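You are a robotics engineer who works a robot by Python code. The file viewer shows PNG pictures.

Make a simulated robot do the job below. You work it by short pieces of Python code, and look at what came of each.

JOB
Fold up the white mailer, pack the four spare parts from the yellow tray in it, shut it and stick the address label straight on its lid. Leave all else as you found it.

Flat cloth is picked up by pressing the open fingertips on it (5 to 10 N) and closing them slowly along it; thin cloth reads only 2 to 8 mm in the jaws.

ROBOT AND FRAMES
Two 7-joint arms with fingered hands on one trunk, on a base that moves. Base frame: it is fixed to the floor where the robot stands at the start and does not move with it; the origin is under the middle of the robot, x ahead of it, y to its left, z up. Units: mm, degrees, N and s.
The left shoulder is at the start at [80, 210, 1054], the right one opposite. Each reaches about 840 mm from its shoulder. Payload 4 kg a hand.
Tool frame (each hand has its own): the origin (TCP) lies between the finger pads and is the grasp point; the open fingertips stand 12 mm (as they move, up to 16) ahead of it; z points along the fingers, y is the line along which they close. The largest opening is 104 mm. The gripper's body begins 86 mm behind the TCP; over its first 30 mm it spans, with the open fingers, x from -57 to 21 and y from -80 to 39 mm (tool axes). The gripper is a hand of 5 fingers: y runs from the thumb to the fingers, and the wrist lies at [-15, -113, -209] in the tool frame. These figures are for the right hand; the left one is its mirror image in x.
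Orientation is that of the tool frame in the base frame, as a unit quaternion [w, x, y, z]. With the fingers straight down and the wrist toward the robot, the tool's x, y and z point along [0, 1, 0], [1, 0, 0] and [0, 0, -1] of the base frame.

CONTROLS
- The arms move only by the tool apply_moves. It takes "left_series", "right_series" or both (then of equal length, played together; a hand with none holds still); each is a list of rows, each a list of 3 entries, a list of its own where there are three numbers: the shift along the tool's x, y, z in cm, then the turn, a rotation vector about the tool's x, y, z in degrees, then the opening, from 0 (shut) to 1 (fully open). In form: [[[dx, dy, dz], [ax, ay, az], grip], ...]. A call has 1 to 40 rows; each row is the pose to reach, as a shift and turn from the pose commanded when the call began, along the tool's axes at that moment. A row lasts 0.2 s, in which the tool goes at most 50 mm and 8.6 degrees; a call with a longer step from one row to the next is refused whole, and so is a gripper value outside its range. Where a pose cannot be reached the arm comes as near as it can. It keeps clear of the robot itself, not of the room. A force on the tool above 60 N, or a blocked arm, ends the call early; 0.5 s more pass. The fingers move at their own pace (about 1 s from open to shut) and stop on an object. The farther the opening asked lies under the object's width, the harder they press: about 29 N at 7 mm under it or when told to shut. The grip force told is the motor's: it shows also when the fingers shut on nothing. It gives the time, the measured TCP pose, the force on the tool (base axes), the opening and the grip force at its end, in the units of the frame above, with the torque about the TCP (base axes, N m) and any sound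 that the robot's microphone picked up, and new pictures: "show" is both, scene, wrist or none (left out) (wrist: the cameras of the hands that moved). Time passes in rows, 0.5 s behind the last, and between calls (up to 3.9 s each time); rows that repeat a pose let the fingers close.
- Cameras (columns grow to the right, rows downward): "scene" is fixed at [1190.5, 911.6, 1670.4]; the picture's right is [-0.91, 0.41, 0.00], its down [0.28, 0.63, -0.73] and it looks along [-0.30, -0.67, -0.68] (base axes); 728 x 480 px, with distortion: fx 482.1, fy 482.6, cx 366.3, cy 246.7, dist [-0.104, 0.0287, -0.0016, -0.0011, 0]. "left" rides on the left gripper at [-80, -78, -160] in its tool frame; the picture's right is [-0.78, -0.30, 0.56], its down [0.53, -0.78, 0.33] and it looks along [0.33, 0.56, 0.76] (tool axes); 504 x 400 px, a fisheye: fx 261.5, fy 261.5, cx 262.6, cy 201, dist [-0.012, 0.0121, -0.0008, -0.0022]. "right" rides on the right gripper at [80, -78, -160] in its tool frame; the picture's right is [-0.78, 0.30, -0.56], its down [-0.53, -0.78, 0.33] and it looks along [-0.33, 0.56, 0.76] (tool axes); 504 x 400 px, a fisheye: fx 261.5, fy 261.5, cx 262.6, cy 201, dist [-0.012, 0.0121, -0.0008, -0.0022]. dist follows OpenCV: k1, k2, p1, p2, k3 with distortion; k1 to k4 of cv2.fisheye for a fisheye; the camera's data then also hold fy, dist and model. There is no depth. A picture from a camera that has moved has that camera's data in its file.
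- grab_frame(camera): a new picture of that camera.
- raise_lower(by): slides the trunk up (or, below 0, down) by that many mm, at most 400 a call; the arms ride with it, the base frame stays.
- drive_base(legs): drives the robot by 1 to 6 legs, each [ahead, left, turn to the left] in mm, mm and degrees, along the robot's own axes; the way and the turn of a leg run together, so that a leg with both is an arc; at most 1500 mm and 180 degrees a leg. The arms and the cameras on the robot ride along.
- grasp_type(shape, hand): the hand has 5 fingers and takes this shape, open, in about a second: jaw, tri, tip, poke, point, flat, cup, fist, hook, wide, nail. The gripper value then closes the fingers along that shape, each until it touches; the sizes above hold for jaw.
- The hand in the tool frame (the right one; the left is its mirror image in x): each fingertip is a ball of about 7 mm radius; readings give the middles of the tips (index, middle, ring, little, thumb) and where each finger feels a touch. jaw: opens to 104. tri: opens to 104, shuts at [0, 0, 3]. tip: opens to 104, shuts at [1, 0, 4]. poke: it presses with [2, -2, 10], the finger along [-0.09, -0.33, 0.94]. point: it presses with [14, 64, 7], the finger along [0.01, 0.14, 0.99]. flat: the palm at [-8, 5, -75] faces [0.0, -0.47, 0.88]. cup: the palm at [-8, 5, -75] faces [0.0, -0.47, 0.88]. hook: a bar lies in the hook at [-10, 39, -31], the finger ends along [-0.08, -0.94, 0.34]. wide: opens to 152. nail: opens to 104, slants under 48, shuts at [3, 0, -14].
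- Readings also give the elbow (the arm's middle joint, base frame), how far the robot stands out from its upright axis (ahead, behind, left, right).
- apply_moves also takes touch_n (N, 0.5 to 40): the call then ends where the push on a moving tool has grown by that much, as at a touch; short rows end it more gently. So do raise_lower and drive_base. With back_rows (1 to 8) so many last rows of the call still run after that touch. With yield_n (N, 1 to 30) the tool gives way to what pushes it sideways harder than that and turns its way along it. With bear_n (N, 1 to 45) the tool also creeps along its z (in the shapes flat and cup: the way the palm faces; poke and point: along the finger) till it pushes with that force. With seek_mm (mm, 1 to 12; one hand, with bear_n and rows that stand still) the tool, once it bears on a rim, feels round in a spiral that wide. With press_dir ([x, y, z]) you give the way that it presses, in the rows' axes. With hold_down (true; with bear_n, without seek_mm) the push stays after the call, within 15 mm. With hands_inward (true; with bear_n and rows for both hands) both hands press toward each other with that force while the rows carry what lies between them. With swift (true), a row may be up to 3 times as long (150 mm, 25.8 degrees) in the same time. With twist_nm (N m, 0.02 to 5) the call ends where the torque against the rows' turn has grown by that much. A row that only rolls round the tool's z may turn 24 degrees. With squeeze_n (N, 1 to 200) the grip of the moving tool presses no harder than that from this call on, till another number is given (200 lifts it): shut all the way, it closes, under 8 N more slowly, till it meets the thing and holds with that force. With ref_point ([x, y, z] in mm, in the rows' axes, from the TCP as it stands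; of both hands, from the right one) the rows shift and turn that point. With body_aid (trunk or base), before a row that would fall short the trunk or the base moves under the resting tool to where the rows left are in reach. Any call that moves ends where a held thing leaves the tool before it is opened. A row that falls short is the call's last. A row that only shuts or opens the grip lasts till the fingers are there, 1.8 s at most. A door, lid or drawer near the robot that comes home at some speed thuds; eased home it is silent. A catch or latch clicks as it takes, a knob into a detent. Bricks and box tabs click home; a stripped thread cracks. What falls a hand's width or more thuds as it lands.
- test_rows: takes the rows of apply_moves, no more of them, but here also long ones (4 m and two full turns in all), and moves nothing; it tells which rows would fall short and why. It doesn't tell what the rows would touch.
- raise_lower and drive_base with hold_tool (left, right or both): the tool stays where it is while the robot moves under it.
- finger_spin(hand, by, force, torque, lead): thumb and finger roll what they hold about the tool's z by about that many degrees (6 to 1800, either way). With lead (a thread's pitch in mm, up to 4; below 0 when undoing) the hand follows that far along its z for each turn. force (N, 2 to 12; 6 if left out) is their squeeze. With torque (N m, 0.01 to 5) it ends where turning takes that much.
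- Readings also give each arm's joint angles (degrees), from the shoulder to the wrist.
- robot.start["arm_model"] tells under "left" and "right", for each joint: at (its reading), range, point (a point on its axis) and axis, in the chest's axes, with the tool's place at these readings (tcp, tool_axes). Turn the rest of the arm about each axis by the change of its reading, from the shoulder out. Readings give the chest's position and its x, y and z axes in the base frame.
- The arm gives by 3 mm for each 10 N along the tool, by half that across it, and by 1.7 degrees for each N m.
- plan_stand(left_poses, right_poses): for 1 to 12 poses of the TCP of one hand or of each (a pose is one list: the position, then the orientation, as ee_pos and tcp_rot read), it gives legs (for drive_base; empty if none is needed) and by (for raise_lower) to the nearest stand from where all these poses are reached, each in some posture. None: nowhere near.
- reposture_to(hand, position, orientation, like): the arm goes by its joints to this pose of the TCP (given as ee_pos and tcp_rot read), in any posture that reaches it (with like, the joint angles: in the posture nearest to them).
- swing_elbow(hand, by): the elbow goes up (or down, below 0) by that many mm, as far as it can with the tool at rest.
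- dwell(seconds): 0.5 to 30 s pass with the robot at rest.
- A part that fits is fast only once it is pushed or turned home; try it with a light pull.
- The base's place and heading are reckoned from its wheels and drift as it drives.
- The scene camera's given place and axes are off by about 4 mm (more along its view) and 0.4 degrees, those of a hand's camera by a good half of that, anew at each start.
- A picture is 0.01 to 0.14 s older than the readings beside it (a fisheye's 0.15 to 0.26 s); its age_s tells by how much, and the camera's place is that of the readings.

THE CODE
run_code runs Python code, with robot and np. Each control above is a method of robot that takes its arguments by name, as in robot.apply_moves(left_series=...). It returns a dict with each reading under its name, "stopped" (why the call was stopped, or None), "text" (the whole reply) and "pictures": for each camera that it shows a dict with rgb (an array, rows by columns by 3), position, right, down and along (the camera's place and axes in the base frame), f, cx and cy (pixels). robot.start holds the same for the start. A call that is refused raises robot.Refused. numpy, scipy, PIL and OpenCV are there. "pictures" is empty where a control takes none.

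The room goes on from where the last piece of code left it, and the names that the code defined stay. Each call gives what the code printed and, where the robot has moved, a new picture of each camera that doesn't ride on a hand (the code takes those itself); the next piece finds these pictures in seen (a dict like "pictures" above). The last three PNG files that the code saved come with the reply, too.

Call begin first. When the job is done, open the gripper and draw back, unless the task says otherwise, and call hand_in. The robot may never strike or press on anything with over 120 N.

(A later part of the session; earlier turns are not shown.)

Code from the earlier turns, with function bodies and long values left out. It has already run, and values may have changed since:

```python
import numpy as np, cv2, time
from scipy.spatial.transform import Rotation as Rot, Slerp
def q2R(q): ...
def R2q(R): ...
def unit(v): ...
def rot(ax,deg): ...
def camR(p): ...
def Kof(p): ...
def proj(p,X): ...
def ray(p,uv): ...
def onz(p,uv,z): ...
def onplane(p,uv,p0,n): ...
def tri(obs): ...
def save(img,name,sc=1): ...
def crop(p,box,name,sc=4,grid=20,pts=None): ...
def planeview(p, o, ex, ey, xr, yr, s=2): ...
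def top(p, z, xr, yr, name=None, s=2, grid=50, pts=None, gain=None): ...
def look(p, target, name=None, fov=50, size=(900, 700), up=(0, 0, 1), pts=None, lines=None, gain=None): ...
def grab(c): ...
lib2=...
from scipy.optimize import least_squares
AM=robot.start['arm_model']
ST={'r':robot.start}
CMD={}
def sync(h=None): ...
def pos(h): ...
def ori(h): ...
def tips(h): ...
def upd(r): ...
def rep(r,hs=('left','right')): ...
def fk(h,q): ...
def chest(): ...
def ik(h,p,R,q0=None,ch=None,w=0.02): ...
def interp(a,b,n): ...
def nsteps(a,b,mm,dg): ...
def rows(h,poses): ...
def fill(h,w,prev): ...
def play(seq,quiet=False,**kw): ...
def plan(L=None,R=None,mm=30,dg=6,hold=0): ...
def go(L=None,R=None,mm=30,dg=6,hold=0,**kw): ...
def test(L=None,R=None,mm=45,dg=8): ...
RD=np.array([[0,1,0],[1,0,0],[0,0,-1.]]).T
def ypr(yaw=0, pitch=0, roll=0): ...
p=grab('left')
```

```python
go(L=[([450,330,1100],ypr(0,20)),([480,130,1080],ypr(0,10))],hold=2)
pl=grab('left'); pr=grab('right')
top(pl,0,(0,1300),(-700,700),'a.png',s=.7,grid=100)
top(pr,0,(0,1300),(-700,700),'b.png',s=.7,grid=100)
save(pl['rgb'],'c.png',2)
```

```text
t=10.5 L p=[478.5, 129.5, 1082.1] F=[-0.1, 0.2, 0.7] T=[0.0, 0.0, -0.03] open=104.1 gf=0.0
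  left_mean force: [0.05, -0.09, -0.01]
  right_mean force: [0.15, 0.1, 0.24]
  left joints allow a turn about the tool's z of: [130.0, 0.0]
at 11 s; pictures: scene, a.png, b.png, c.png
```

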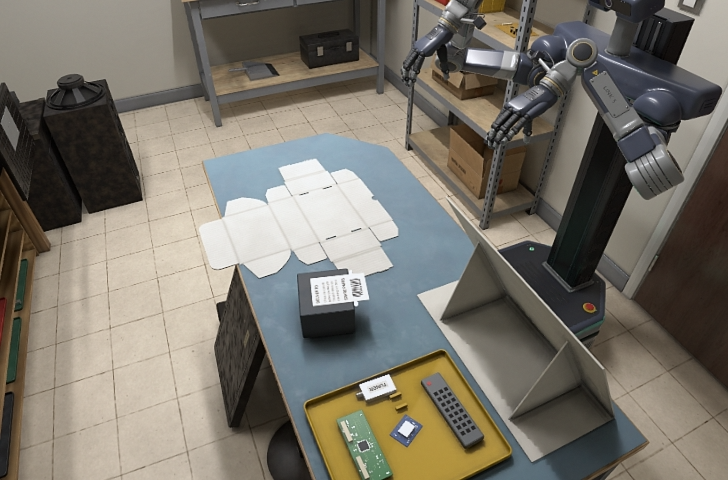

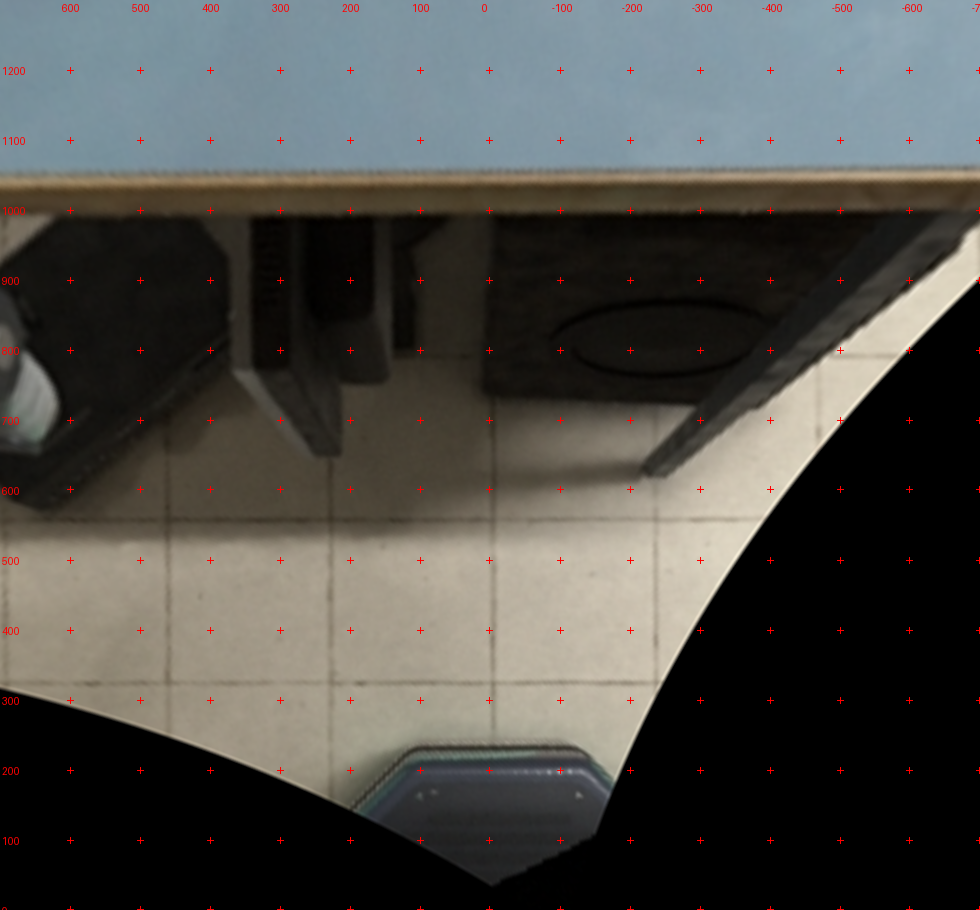

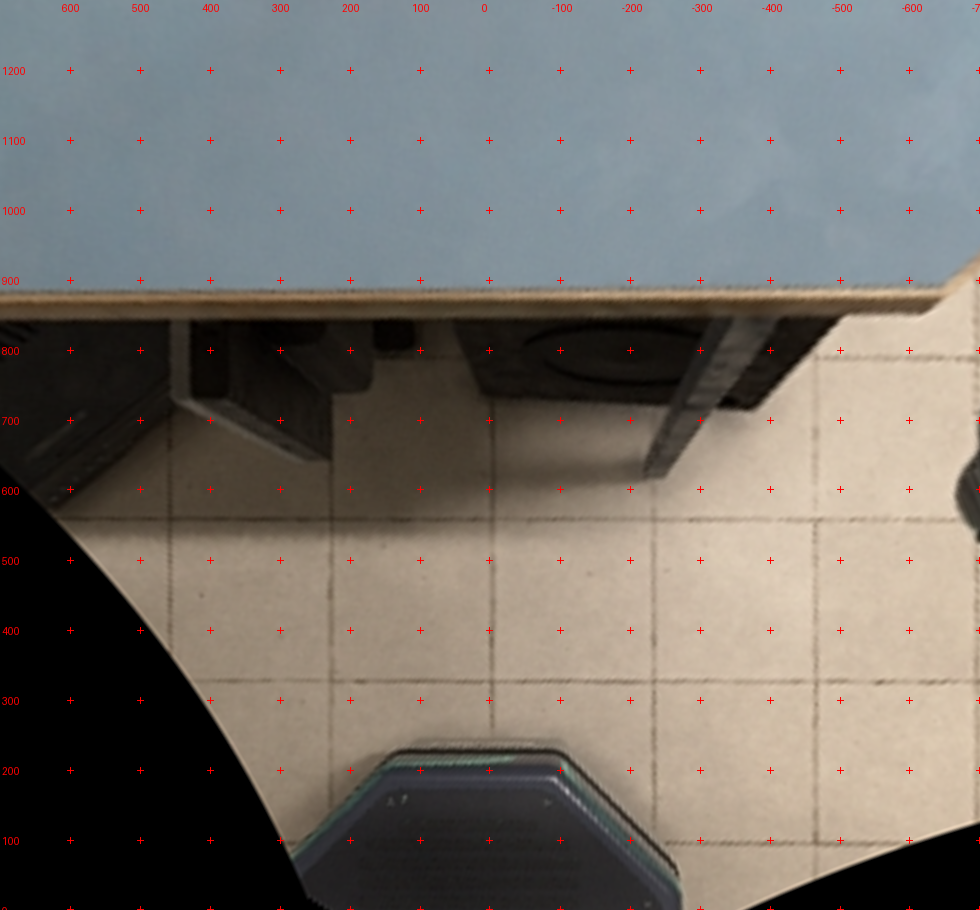

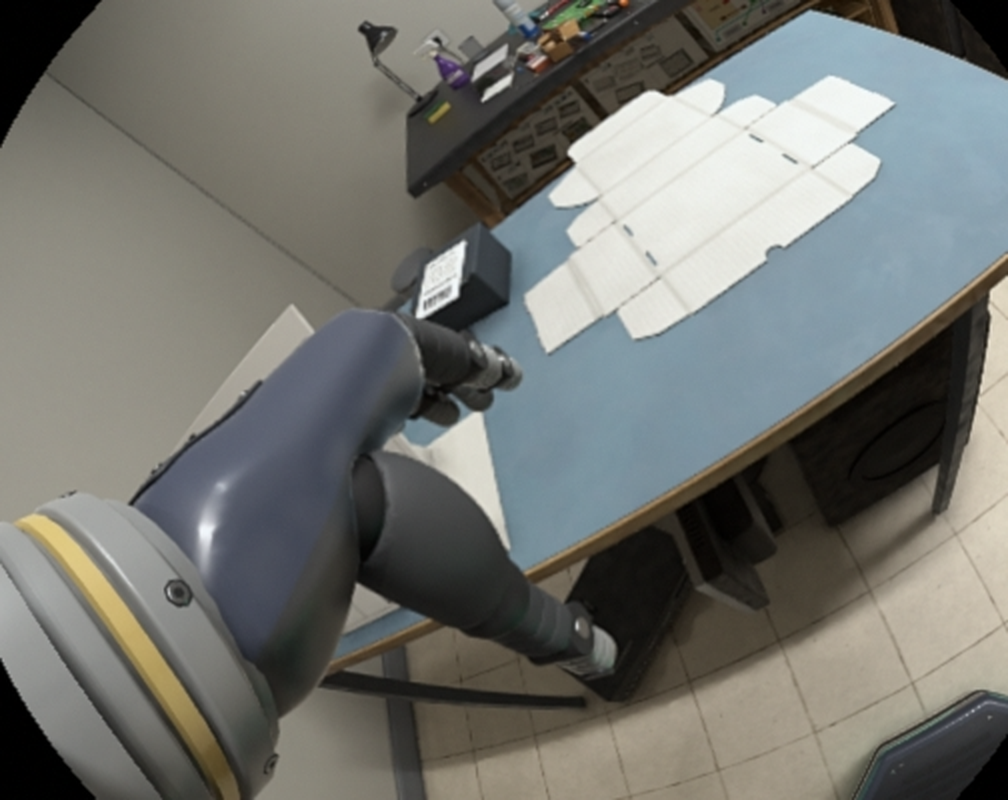

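```python
ps=grab('scene')
print('board top',tri([(ps,np.array((893,393))/2-.25),(pl,np.array((293,305))/2-.25)]))
pr0=pr; pl0=pl
r=upd(robot.raise_lower(by=150)); sync(); rep(r)
r=upd(robot.drive_base(legs=[[0,-70,0],[250,0,0]])); sync(); rep(r)
print(r['robot x, y, heading'],r['chest position'],r['left_elbow'],r['right_elbow'])
```

```text
board top (array([ 754.6,  302.2, 1114.9]), [0.7, 0.7])
t=13.0 L p=[478.6, 128.7, 1230.8] F=[-0.5, -0.3, 1.1] T=[0.0, 0.0, -0.01] open=104.1 gf=0.1
R p=[516.1, -200.0, 1252.7] F=[0.4, 0.3, 1.2] T=[0.02, 0.01, 0.0] open=103.1 gf=0.0
t=16.2 L p=[730.3, 56.9, 1229.7] F=[-0.1, 0.9, 0.3] T=[0.03, 0.0, 0.02] open=104.1 gf=0.1
R p=[768.2, -272.6, 1252.8] F=[-0.3, 0.5, 0.2] T=[-0.01, 0.0, 0.06] open=103.1 gf=0.1
[248.1, -72.4, -0.0] [255.9, -73.2, 1201.5] [552.4, 328.8, 1266.4] [568.9, -460.8, 1232.3]
at 16 s; pictures: scene
```

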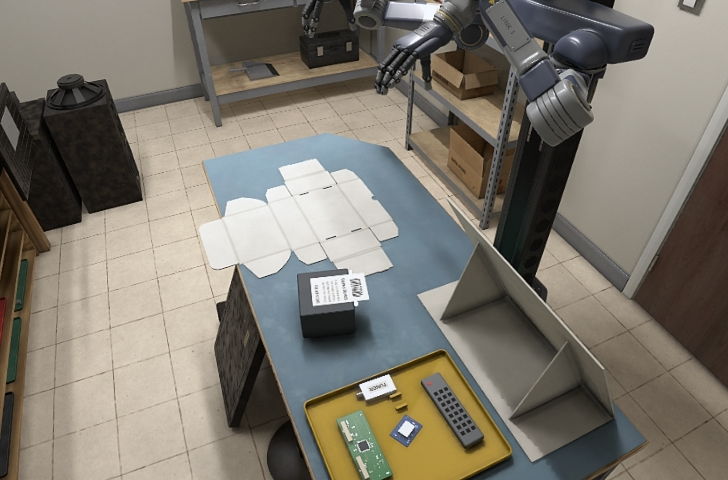

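```python
go(L=[([760,80,980],ypr(0,10))],R=[([760,-200,980],ypr(0,10))],hold=2)
pl=grab('left'); pr=grab('right')
print(ST['r']['left_elbow'],ST['r']['left_joint angles'],ST['r']['right_joint angles'])
top(pl,854,(700,1230),(-350,230),'a.png',s=2)
top(pr,854,(700,1230),(-350,230),'b.png',s=2)
save(np.hstack([pl['rgb'],pr['rgb']]),'c.png',1.6)
```

```text
t=19.4 L p=[758.9, 81.7, 982.7] F=[0.0, -0.2, 0.1] T=[0.01, 0.02, -0.03] open=104.1 gf=0.1
R p=[757.9, -198.2, 980.4] F=[-0.3, 0.8, -0.4] T=[0.01, 0.01, 0.01] open=103.4 gf=0.1
  left_mean force: [0.07, 0.05, 0.19]
  right_mean force: [0.09, 0.11, -0.34]
  left joints allow a turn about the tool's z of: [220.0, -110.0]
  right joints allow a turn about the tool's z of: [110.0, -220.0]
[501.7, 369.5, 1123.2] [49.8, 74.6, -88.4, 116.3, 33.8, -78.3, 66.8] [44.2, 70.8, -86.0, 115.4, 30.5, -83.1, 67.2]
at 19 s; pictures: scene, a.png, b.png, c.png
```

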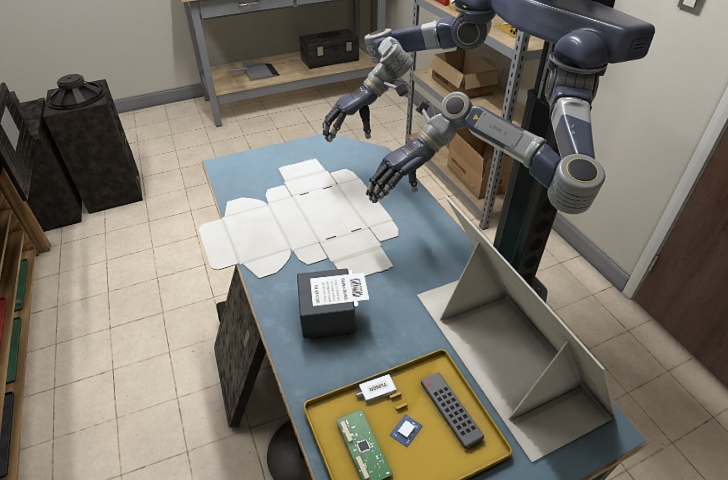

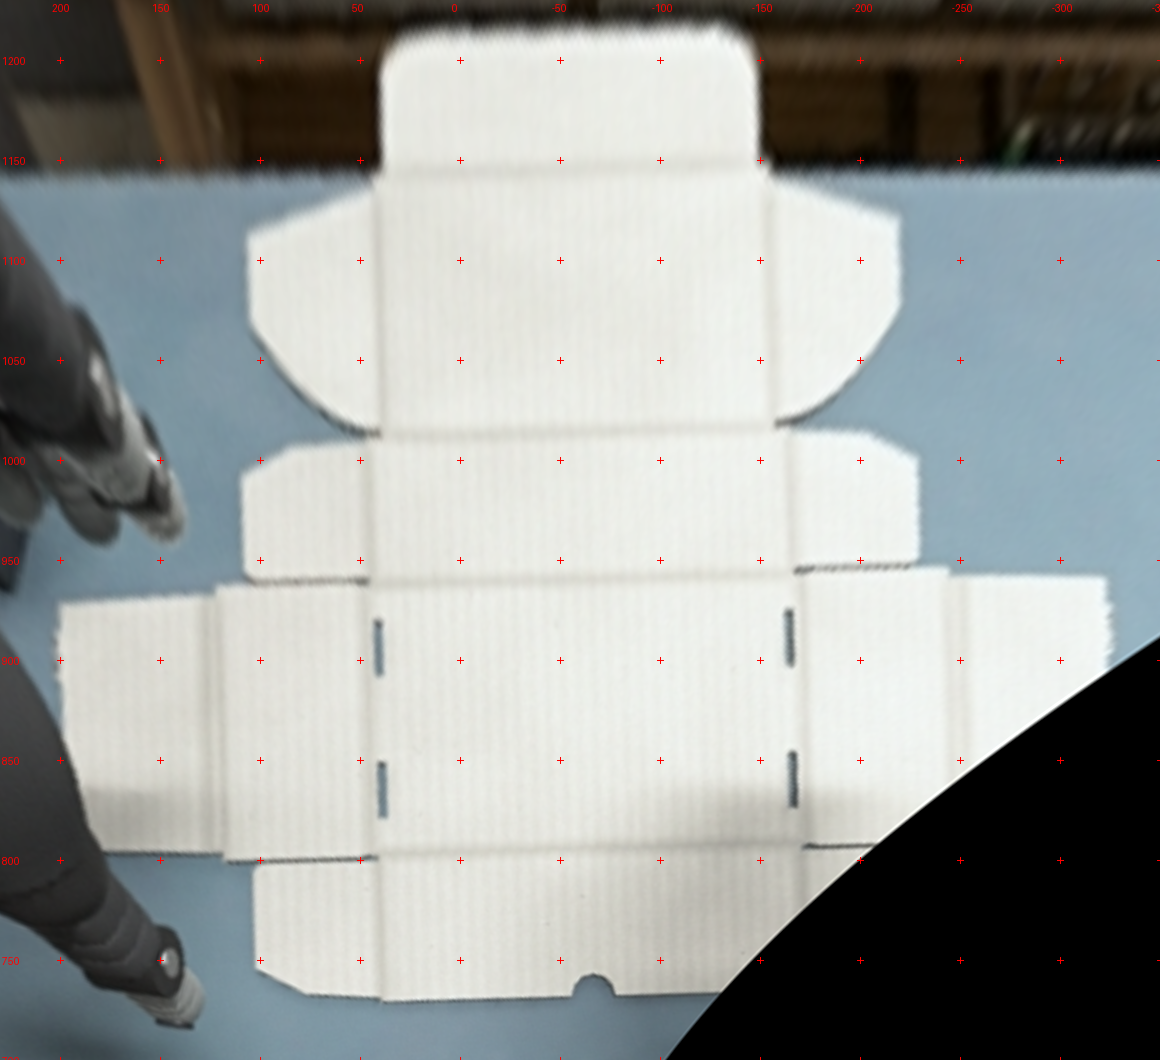

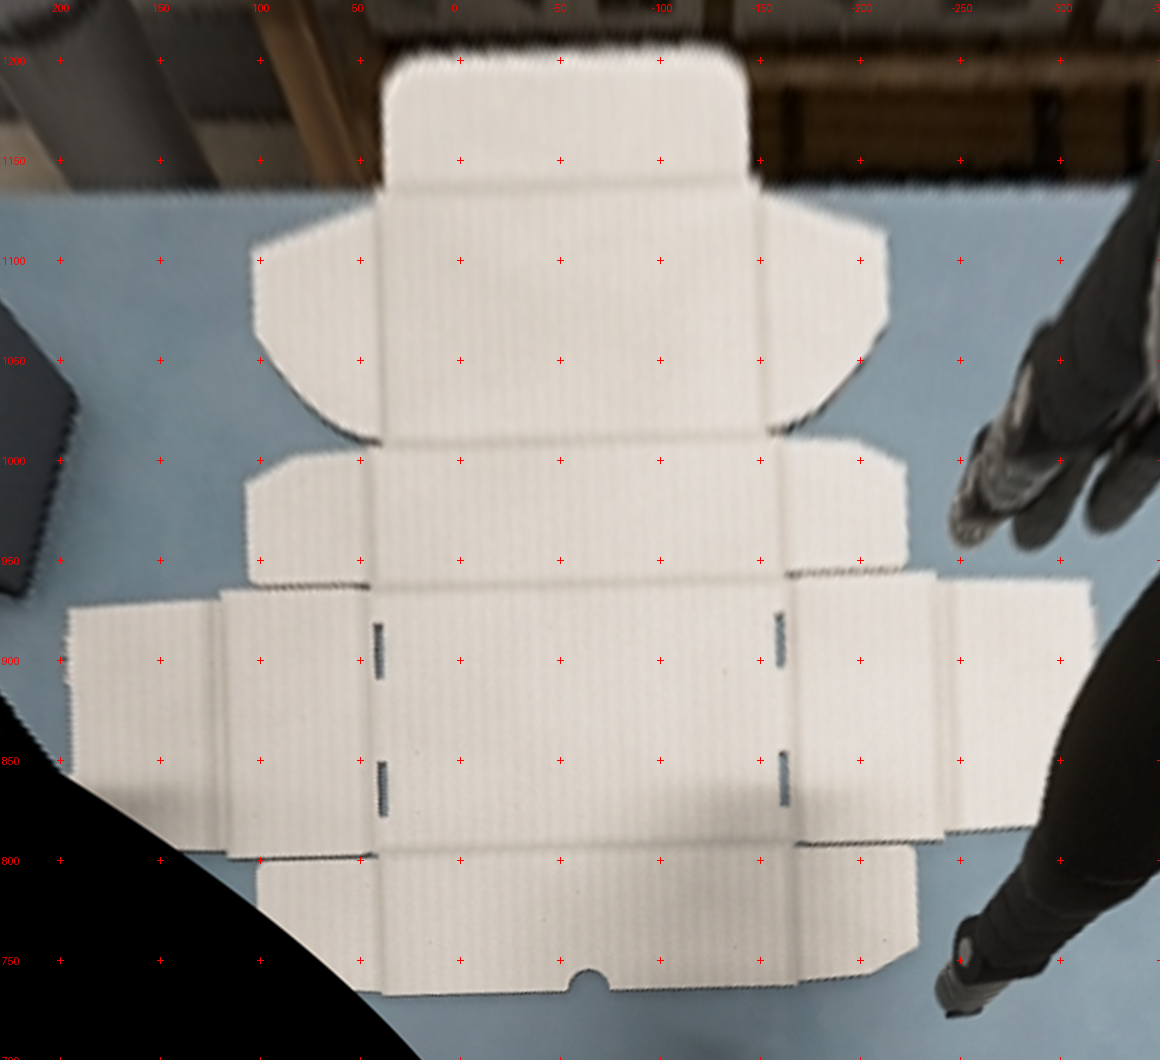

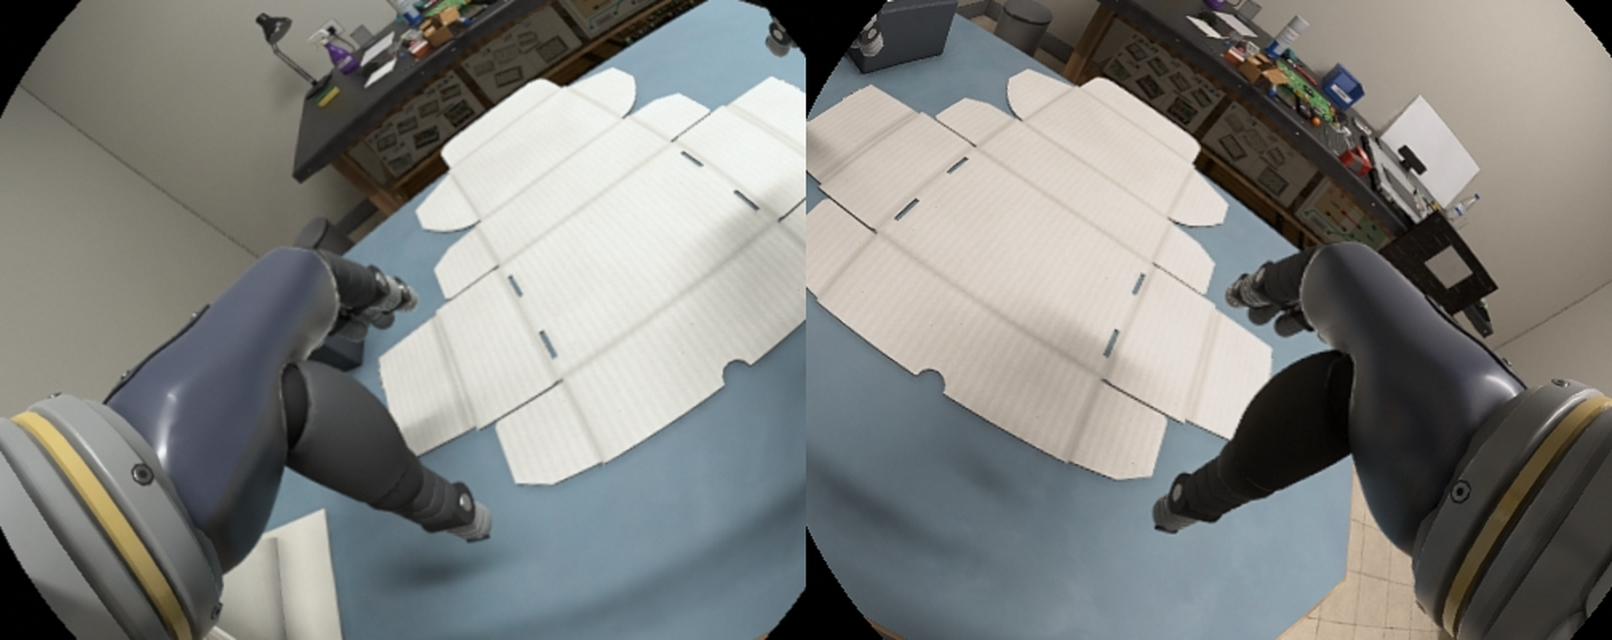

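```python
def shape(h,s):
    r=upd(robot.grasp_type(shape=s,hand=h)); CMD[h][2]=1.0; return r
t0=time.time()
go(L=[([740,90,960],ypr(-35,25))],R=[([860,-90,1000],ypr(0,0))],hold=2)
ims=[]
for s,gs in [('nail',[1,.45,.3,.15,0]),('tip',[.3,0]),('poke',[1]),('point',[1]),('jaw',[0])]:
    shape('right',s)
    for g in gs:
        r=go(R=[(None,None,g)],hold=3,quiet=True)
        print(s,g,r['right_opening'],r['right_fingertips'])
        p=grab('left'); ims.append(np.array(look(p,pos('right')+[0,0,45],fov=42,size=(400,400))['im']))
save(np.vstack([np.hstack(ims[:5]),np.hstack(ims[5:])]),'a.png')
print(time.time()-t0)
```

```text
t=22.4 L p=[740.5, 90.1, 961.7] F=[0.5, -0.5, 0.0] T=[0.0, 0.05, -0.01] open=104.1 gf=0.0
R p=[857.7, -88.8, 1002.0] F=[-0.3, -0.3, 0.1] T=[0.0, 0.0, -0.04] open=103.4 gf=0.0
  left_mean force: [-0.1, -0.19, -0.07]
  right_mean force: [0.15, 0.29, -0.31]
  left joints allow a turn about the tool's z of: [10.0, -100.0]
  right joints allow a turn about the tool's z of: [90.0, -110.0]
nail 1 103.9 [[1.5, 58.0, 1.7], [-9.3, -3.8, -47.5], [-25.0, -6.4, -55.2], [-35.9, -8.8, -61.3], [-0.4, -59.9, 2.5]]
nail 0.45 47.6 [[0.4, 30.0, -13.1], [-9.3, -3.8, -47.5], [-25.0, -6.4, -55.2], [-37.5, -8.1, -63.1], [0.6, -30.6, -13.6]]
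nail 0.3 31.2 [[1.8, 23.6, -13.9], [-9.3, -3.8, -47.5], [-25.0, -6.4, -55.2], [-36.2, -8.4, -62.3], [2.3, -23.1, -15.2]]
nail 0.15 15.0 [[3.0, 14.5, -13.7], [-9.3, -3.8, -47.5], [-25.0, -6.4, -55.2], [-36.4, -8.1, -61.6], [3.1, -15.7, -15.4]]
nail 0 0.1 [[4.3, 2.7, -14.3], [-8.7, -4.5, -53.2], [-24.7, -6.8, -60.5], [-36.3, -7.1, -65.8], [2.3, -6.2, -15.8]]
tip 0.3 30.8 [[-0.1, 21.9, 3.5], [-8.2, -4.2, -46.7], [-24.8, -6.8, -54.5], [-36.0, -7.9, -61.8], [0.0, -24.4, 2.8]]
tip 0 0.3 [[2.5, 4.2, 4.6], [-8.1, -4.4, -54.9], [-24.0, -7.4, -62.9], [-35.5, -7.8, -67.7], [-4.8, -0.5, 1.3]]
poke 1 0.3 [[4.1, -7.6, -0.2], [-8.5, -4.0, -47.0], [-25.3, -7.6, -55.0], [-36.6, -7.5, -61.7], [14.9, 3.2, -35.5]]
point 1 0.3 [[12.6, 59.9, 3.0], [-9.2, -8.1, -56.5], [-25.8, -10.3, -62.9], [-36.5, -9.2, -67.0], [17.0, 31.5, -27.6]]
jaw 0 21.4 [[5.8, 35.7, 8.3], [-9.6, -6.8, -1.5], [-28.0, 23.8, 0.7], [-43.0, 26.6, -11.5], [5.3, 21.6, -10.3]]
58.053234815597534
at 50 s; pictures: scene, a.png
```

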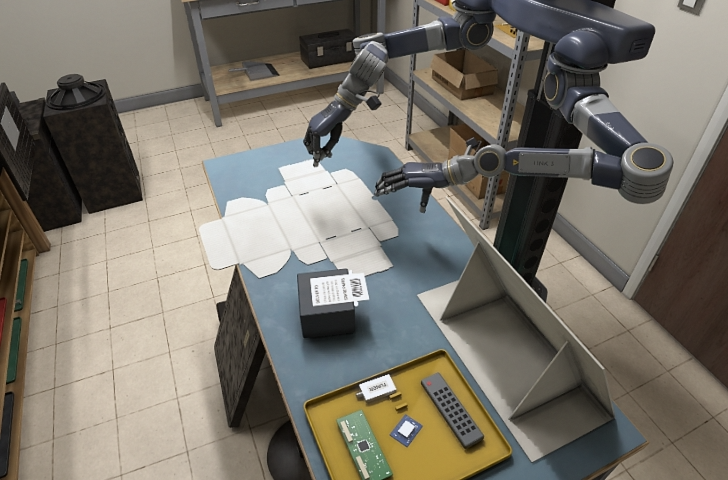

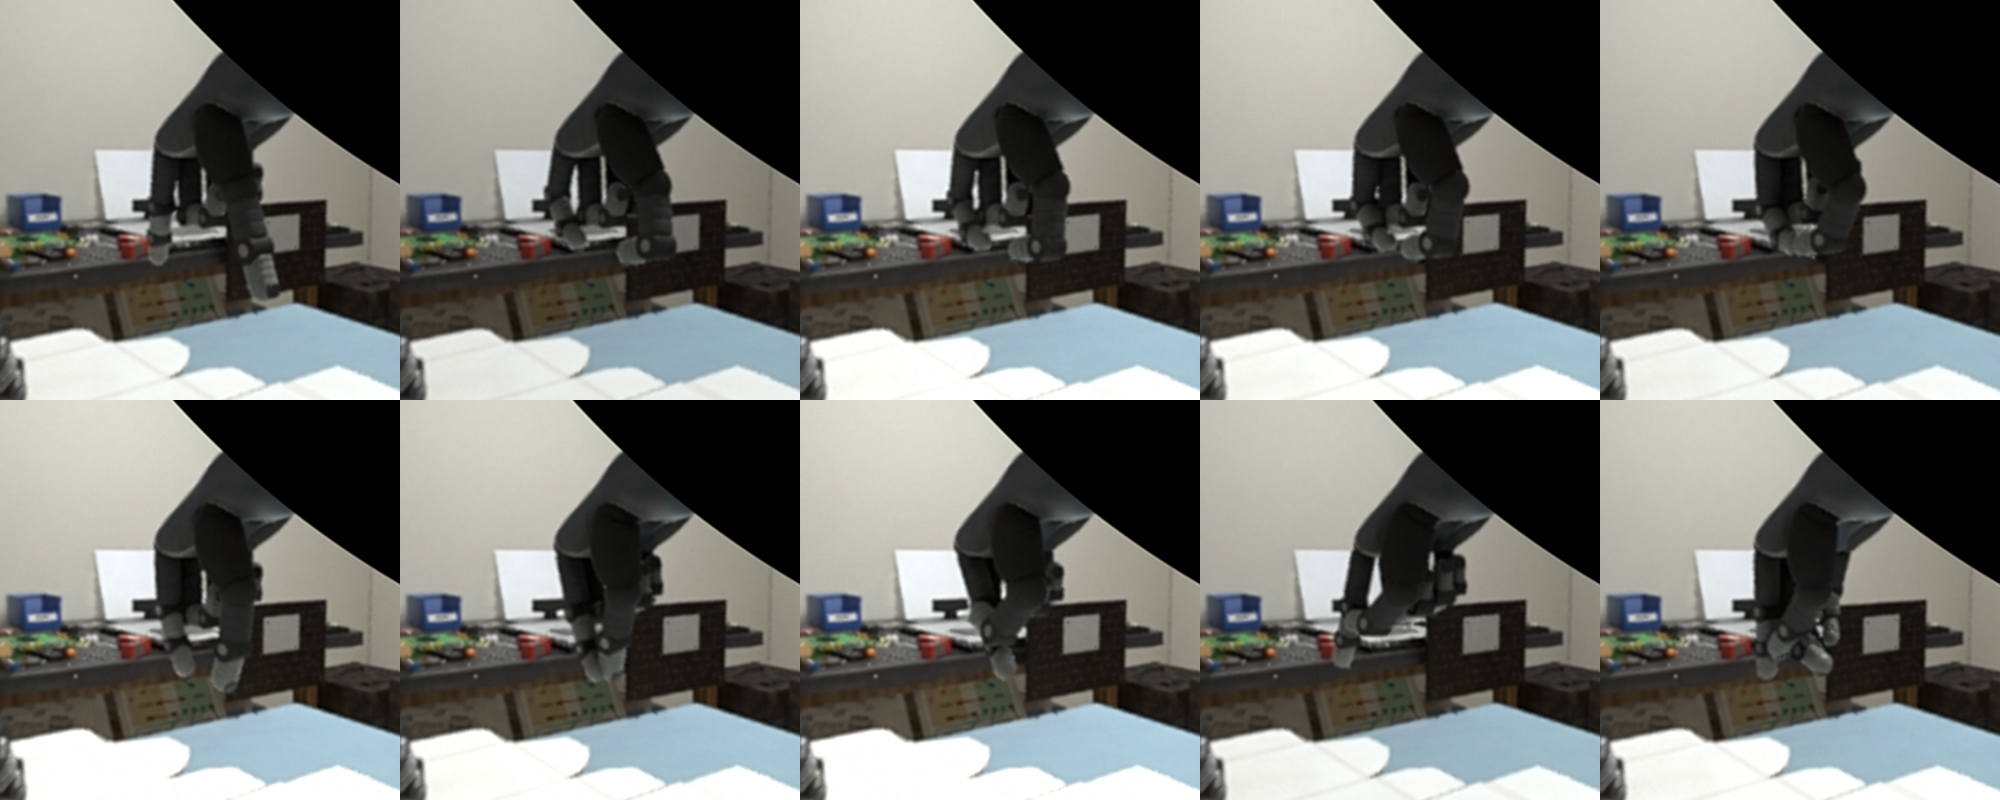

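```python
go(R=[(None,None,1)],hold=3,quiet=True); shape('right','jaw')
def mir(p,y0=-62): return [p[0],2*y0-p[1],p[2]]
views=[([780,90,960],(0,10,0)),([820,70,1000],(-20,0,0)),([800,120,930],(15,20,0)),([850,130,1010],(-30,10,-15)),([760,60,1030],(0,25,0)),([860,90,950],(-10,-5,-10))]
CAL=[]
for p,a in views:
    r=go(L=[(p,ypr(*a))],R=[(mir(p),ypr(-a[0],a[1],-a[2]))],hold=3,quiet=True)
    if r['stopped']: print(r['stopped'])
    for h in('left','right'):
        c=grab(h); c['tp']=pos(h); c['tR']=ori(h); c['h']=h; CAL.append(c)
    print(r['left_elbow'])
save(np.vstack([np.hstack([c['rgb'] for c in CAL[i:i+4]]) for i in(0,4,8)]),'a.png',.8)
for c in CAL[:4]: print(c['tR'].T@(c['position']-c['tp']))
```

```text
[496.4, 370.4, 1102.1]
[531.5, 356.4, 1155.7]
[484.3, 355.1, 1066.4]
[484.3, 388.2, 1147.5]
[514.7, 370.5, 1158.7]
[539.1, 350.7, 1156.5]
[ -79.   -78.3 -161.6]
[  78.6  -78.1 -158.3]
[ -82.8  -78.5 -159.6]
[  80.2  -77.7 -158.4]
at 68 s; pictures: scene, a.png
```

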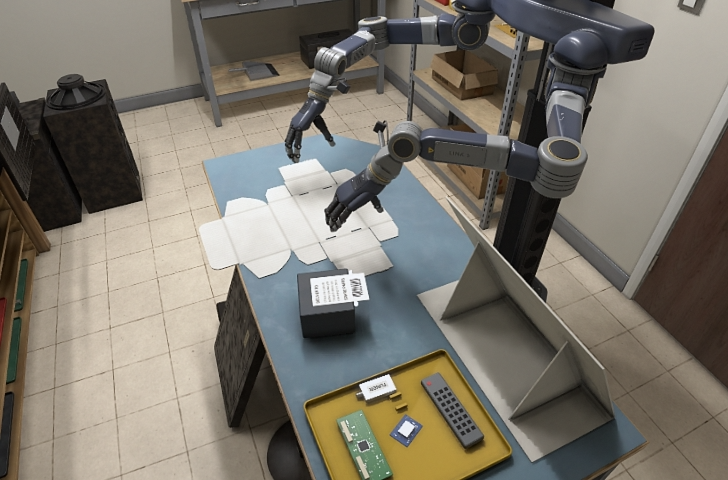

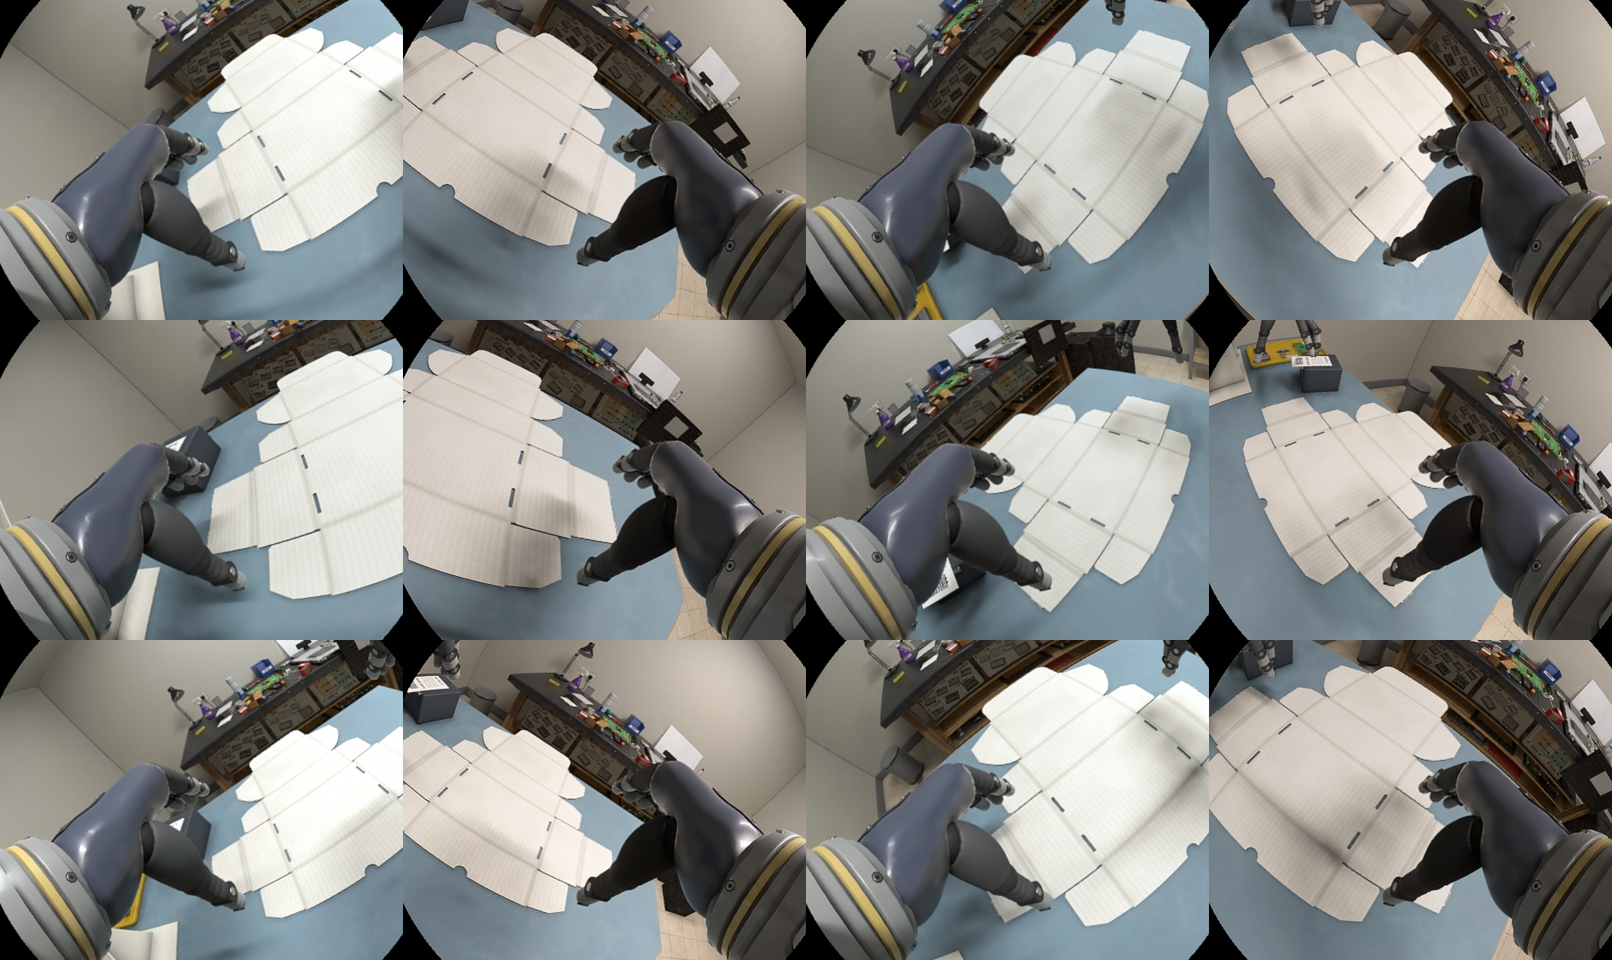

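```python
feats=[(907,41),(836,39),(911,-162),(841,-164),(740,-65),(748,102),(757,-228),(802,110),(938,110),(944,-232),(809,-233),(1011,45),(1016,-160),(992,107),(1000,-226),(928,198),(941,-319),(1108,104),(1117,-217),(803,196),(816,-321),(1064,103),(1074,-217)]
def patch(p,f,hw,z=854,s=2):
    img=planeview(p,[f[0],f[1],z],[1,0,0],[0,1,0],(-hw,hw+.01),(-hw,hw+.01),s).astype(np.float32)
    return img[...,0]
def valid(p,f):
    uv=proj(p,[[f[0]+a,f[1]+b,854] for a in(-20,20) for b in(-20,20)])
    return (uv[:,0]>2).all()&(uv[:,0]<501).all()&(uv[:,1]>2).all()&(uv[:,1]<397).all()
allv=CAL+[dict(pl,h='left'),dict(pr,h='right')]
OBS=[]
for j,f in enumerate(feats):
    ref=None
    for cand in ([12,2,10,13] if f[1]<-100 else [13,3,11,12]):
        if valid(allv[cand],f):
            T=patch(allv[cand],f,19)
            if T.min()>40: ref=cand;break
    if ref is None: continue
    for i,p in enumerate(allv):
        if not valid(p,f): continue
        I=patch(p,f,33); m=cv2.matchTemplate(I,T,cv2.TM_CCOEFF_NORMED); _,mx,_,l=cv2.minMaxLoc(m)
        if mx>.88 and 0<l[0]<m.shape[1]-1 and 0<l[1]<m.shape[0]-1:
            sx=.5*(m[l[1],l[0]-1]-m[l[1],l[0]+1])/(m[l[1],l[0]-1]-2*mx+m[l[1],l[0]+1]); sy=.5*(m[l[1]-1,l[0]]-m[l[1]+1,l[0]])/(m[l[1]-1,l[0]]-2*mx+m[l[1]+1,l[0]])
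            X=[f[0]+(l[0]+sx)/2-14,f[1]+(l[1]+sy)/2-14,854]; OBS.append((i,j,proj(p,X)[0]))
print(len(OBS))
def corr(p,c):
    R=camR(p); q=dict(p); q['position']=p['position']+R.T@c[:3]; R2=Rot.from_rotvec(np.radians(c[3:])).as_matrix()@R
    q['right'],q['down'],q['along']=R2; return q
nf=len(feats); nv=len(allv)
def res(x):
    C={'left':x[:6],'right':x[6:12]}; z=x[12]; F=x[13:13+2*nf].reshape(-1,2); V=x[13+2*nf:].reshape(nv,6)
    cs=[corr(p,C[p['h']]+V[i]) for i,p in enumerate(allv)]
    out=[(proj(cs[i],[F[j,0],F[j,1],z])[0]-uv)/.4 for i,j,uv in OBS]
    return np.r_[np.concatenate(out),x[:12]/np.array([2.5,2.5,2.5,.3,.3,.3]*2),(V/np.array([.8,.8,.8,.12,.12,.12])).ravel(),(F-np.array(feats)).ravel()/30]
x0=np.r_[np.zeros(12),854,np.array(feats,float).ravel(),np.zeros(nv*6)]
s=least_squares(res,x0,loss='soft_l1',max_nfev=12)
np.set_printoptions(precision=2)
print(s.x[:13],np.sqrt(np.mean(res(s.x)[:2*len(OBS)]**2))*.4); print(s.x[13+2*nf:].reshape(nv,6)); print(s.x[13:13+2*nf].reshape(-1,2)[:5])
np.set_printoptions(precision=1)
```

```text
232
[  0.87   0.04   2.96   0.11  -0.17   0.17   2.28   1.24  -3.55   0.1   -0.02   0.22 853.45] 0.45805167550059656
[[ 0.16 -0.08  0.22 -0.   -0.07 -0.01]
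 [ 0.27  0.05 -0.57 -0.05 -0.03  0.06]
 [ 0.11  0.18  0.1  -0.07 -0.02 -0.03]
 [-0.01 -0.35 -0.06 -0.07  0.06 -0.11]
 [ 0.26 -0.04  0.46  0.1  -0.04 -0.01]
 [ 0.84  0.71 -0.5   0.09 -0.17 -0.  ]
 [ 0.22 -0.04  0.59 -0.02  0.03 -0.04]
 [ 0.15  0.   -0.25  0.01  0.11  0.05]
 [ 0.07 -0.11  0.47  0.01  0.04  0.04]
 [ 0.22  0.25 -0.71  0.01  0.04 -0.04]
 [-0.22  0.4   0.41  0.04  0.09  0.05]
 [ 0.15  0.5  -0.71  0.1   0.08  0.06]
 [ 0.17 -0.27  0.41 -0.04 -0.06  0.04]
 [ 0.41 -0.06 -0.36 -0.05 -0.26  0.01]]
[[ 907.56   39.76]
 [ 835.72   37.52]
 [ 911.18 -161.35]
 [ 841.77 -163.64]
 [ 738.96  -67.6 ]]
at 68 s; pictures: none, as the robot has not moved
```

```python
CORR={'left':s.x[:6].copy(),'right':s.x[6:12].copy(),'scene':np.zeros(6)}
def grab(c): return corr(robot.grab_frame(camera=c)['pictures'][c],CORR[c])
def touch(h,d,n=2,step=2.0,**kw):
    p=CMD[h][0]+np.array(d,float)
    return go(**{h[0].upper():[(p,)]},mm=step,touch_n=n,**kw)
def info():
    r=ST['r']
    for h in('left','right'): print(h,'elbow',r[h+'_elbow'],'q',r[h+'_joint angles'],'tips',np.round(tips(h)[[0,4]],1).tolist())
shape('left','tip'); shape('right','tip')
go(L=[([860,30,900],ypr(0,0),.6)],R=[([865,-155,900],ypr(0,0),.6)],hold=2)
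info()
go(L=[([860,30,875],)],R=[([865,-155,875],)],hold=1,quiet=True)
touch('right',[0,0,-20]); touch('left',[0,0,-20]); info()
print(ST['last']['text'])
```

```text
t=71.0 L p=[859.6, 30.5, 900.7] F=[-0.2, 0.5, 0.0] T=[-0.02, -0.02, 0.02] open=59.0 gf=0.0
R p=[864.1, -152.5, 899.9] F=[-0.3, -0.5, 0.3] T=[0.01, 0.05, 0.0] open=60.1 gf=0.1
  left_mean force: [0.15, 0.12, -0.09]
  right_mean force: [-0.12, 0.08, 0.15]
  left joints allow a turn about the tool's z of: [110.0, -110.0]
  right joints allow a turn about the tool's z of: [100.0, -110.0]
left elbow [581.3, 295.9, 1155.0] q [28.4, 80.0, -97.1, 80.8, 47.6, -61.8, 64.7] tips [[896.3, 30.6, 896.2], [821.9, 30.5, 897.8]]
right elbow [588.4, -425.2, 1140.1] q [24.8, 77.5, -93.6, 78.2, 45.5, -64.3, 63.7] tips [[901.7, -152.3, 895.8], [826.3, -152.2, 896.9]]
t=73.9 STOP: stopped in row 8 (right hand): the force on the tool changed by as much as was asked; the commanded pose now lies on the row's line, as far along as the tool got
R p=[863.5, -153.8, 865.2] F=[1.2, 0.0, -0.2] T=[-0.04, -0.01, -0.04] open=62.9 gf=0.0
  right joints allow a turn about the tool's z of: [100.0, -110.0]
  stopped in row 8 (right hand): the force on the tool changed by as much as was asked; the commanded pose now lies on the row's line, as far along as the tool got
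t=76.0 STOP: stopped in row 8 (left hand): the force on the tool changed by as much as was asked; the commanded pose now lies on the row's line, as far along as the tool got
L p=[860.2, 32.0, 864.3] F=[-0.6, 0.4, 0.2] T=[-0.02, 0.01, -0.01] open=61.4 gf=0.0
  left joints allow a turn about the tool's z of: [110.0, -100.0]
  stopped in row 8 (left hand): the force on the tool changed by as much as was asked; the commanded pose now lies on the row's line, as far along as the tool got
left elbow [580.3, 293.4, 1134.0] q [27.9, 76.5, -99.8, 78.4, 44.0, -58.4, 66.2] tips [[898.2, 32.1, 860.5], [821.4, 31.3, 861.1]]
right elbow [584.8, -420.1, 1121.9] q [24.5, 74.2, -96.2, 76.0, 42.2, -60.8, 65.2] tips [[901.7, -153.7, 860.6], [825.2, -154.7, 862.7]]
t: 76.0
left_ee_pos: [860.2, 32.0, 864.3]
left_tcp_rot: [0.0, 0.707, 0.707, 0.002]
left_contact_force: [-0.6, 0.4, 0.2]
left_ft_torque: [-0.02, 0.01, -0.01]
left_opening: 61.4
left_gripper_force: 0.0
left_shape: tip
left_fingertips: [[0.1, 38.0, 3.9], [8.7, -4.4, -47.3], [24.9, -6.3, -54.9], [37.3, -7.7, -62.0], [-0.7, -38.8, 3.1]]
left_joint angles: [27.9, 76.5, -99.8, 78.4, 44.0, -58.4, 66.2]
left_elbow: [580.3, 293.4, 1134.0]
right_ee_pos: [863.5, -153.8, 865.3]
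right_tcp_rot: [-0.001, 0.706, 0.708, 0.0]
right_contact_force: [0.1, 0.5, -0.7]
right_ft_torque: [-0.01, -0.01, -0.01]
right_opening: 62.8
right_gripper_force: 0.0
right_shape: tip
right_fingertips: [[0.0, 38.2, 4.6], [-9.0, -3.9, -47.1], [-25.9, -7.3, -55.7], [-37.2, -8.1, -61.9], [-0.8, -38.3, 2.7]]
right_joint angles: [24.5, 74.2, -96.2, 76.0, 42.2, -60.8, 65.2]
right_elbow: [584.8, -420.1, 1121.9]
left joints allow a turn about the tool's z of: [110.0, -100.0]
trunk travel left (down, up): [-576.0, 264.0]
robot x, y, heading: [248.1, -72.4, -0.0]
stands out: [668.0, 270.0, 430.0, 412.0]
chest position: [253.9, -71.8, 1200.2]
chest axes: [[1.0, 0.0007, -0.0034], [-0.0007, 1.0, -0.0001], [0.0034, 0.0001, 1.0]]
stopped in row 8 (left hand): the force on the tool changed by as much as was asked; the commanded pose now lies on the row's line, as far along as the tool got
at 76 s; pictures: scene
```

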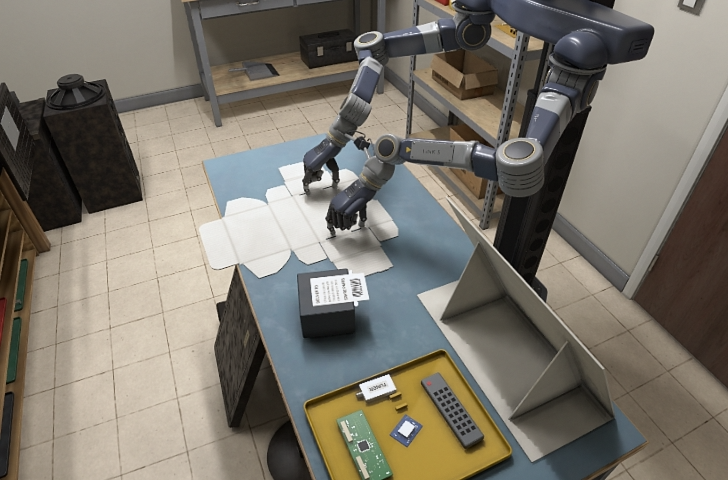

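```python
def rep(r,hs=('left','right')):
    out=[]
    if r.get('stopped'): out.append('STOP: '+str(r['stopped'])[:110])
    for h in hs:
        out.append('%s p=%s F=%s%s open=%s gf=%s'%(h[0].upper(),r[h+'_ee_pos'],r.get(h+'_mean force',r[h+'_contact_force']),'m' if h+'_mean force' in r else '',r[h+'_opening'],r[h+'_gripper_force']))
    for k,v in r.items():
        if k not in robot.start and k not in('pictures','text') and 'mean force' not in k and 'joints allow' not in k and not k.startswith('stopped'): out.append('  %s: %s'%(k,v))
    print('t=%.1f '%r['t']+'\n'.join(out))
def rel(L=None,R=None,**kw):
    return go(L=None if L is None else [(CMD['left'][0]+np.array(L,float),)],R=None if R is None else [(CMD['right'][0]+np.array(R,float),)],**kw)
rel([0,0,-2],[0,0,-2],hold=3)
rel([0,0,-1.5],[0,0,-1.5],hold=3); info()
rel([-30,-10,0],[-30,-10,0],mm=6,hold=3); info()
pr=grab('right'); top(pr,853.5,(650,1230),(-350,230),'a.png',s=1.5)
```

```text
t=77.0 L p=[859.9, 31.9, 864.1] F=[0.03, 0.58, 2.8]m open=61.9 gf=0.1
R p=[863.1, -153.7, 864.9] F=[0.35, 0.14, 2.47]m open=62.6 gf=0.1
  left_touch: [[-3.1, 41.4, 11.8], None, None, None, [-2.9, -44.2, 10.8]]
  right_touch: [[2.6, 41.6, 12.0], None, None, None, [4.3, -44.1, 11.4]]
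t=78.3 L p=[857.6, 30.3, 864.8] F=[-0.83, 0.2, 5.41]m open=43.4 gf=0.1
R p=[863.4, -153.8, 865.2] F=[-0.13, -0.34, 5.3]m open=66.1 gf=4.1
  left_touch: [[-3.4, 25.4, 12.4], None, None, None, [-4.4, -31.6, 11.6]]
  right_touch: [[2.7, 42.0, 12.3], None, None, None, [4.1, -44.4, 10.8]]
left elbow [580.8, 292.3, 1132.5] q [27.7, 76.3, -99.7, 78.0, 44.2, -58.3, 66.0] tips [[881.8, 29.0, 860.7], [828.8, 30.8, 862.3]]
right elbow [586.1, -415.6, 1117.8] q [24.4, 73.9, -96.3, 75.9, 41.6, -60.5, 65.5] tips [[900.7, -153.9, 860.9], [825.1, -154.7, 862.2]]
t=79.4 STOP: stopped in row 4 (right hand): the held thing left the tool; the commanded pose is now the measured one
L p=[852.5, 28.4, 864.2] F=[0.3, -0.1, 1.7] open=65.6 gf=0.0
R p=[855.8, -155.0, 862.9] F=[0.2, -0.3, 0.2] open=69.3 gf=0.0
  left_touch: [[-3.4, 42.2, 12.3], None, None, None, None]
left elbow [577.4, 295.4, 1130.2] q [28.2, 76.0, -99.7, 80.0, 42.8, -59.4, 67.3] tips [[889.9, 28.3, 860.7], [809.8, 28.5, 861.1]]
right elbow [582.4, -424.5, 1120.3] q [25.8, 73.5, -96.3, 78.3, 40.7, -61.4, 66.1] tips [[897.6, -154.2, 860.0], [808.6, -155.3, 860.3]]
at 79 s; pictures: scene, a.png
```

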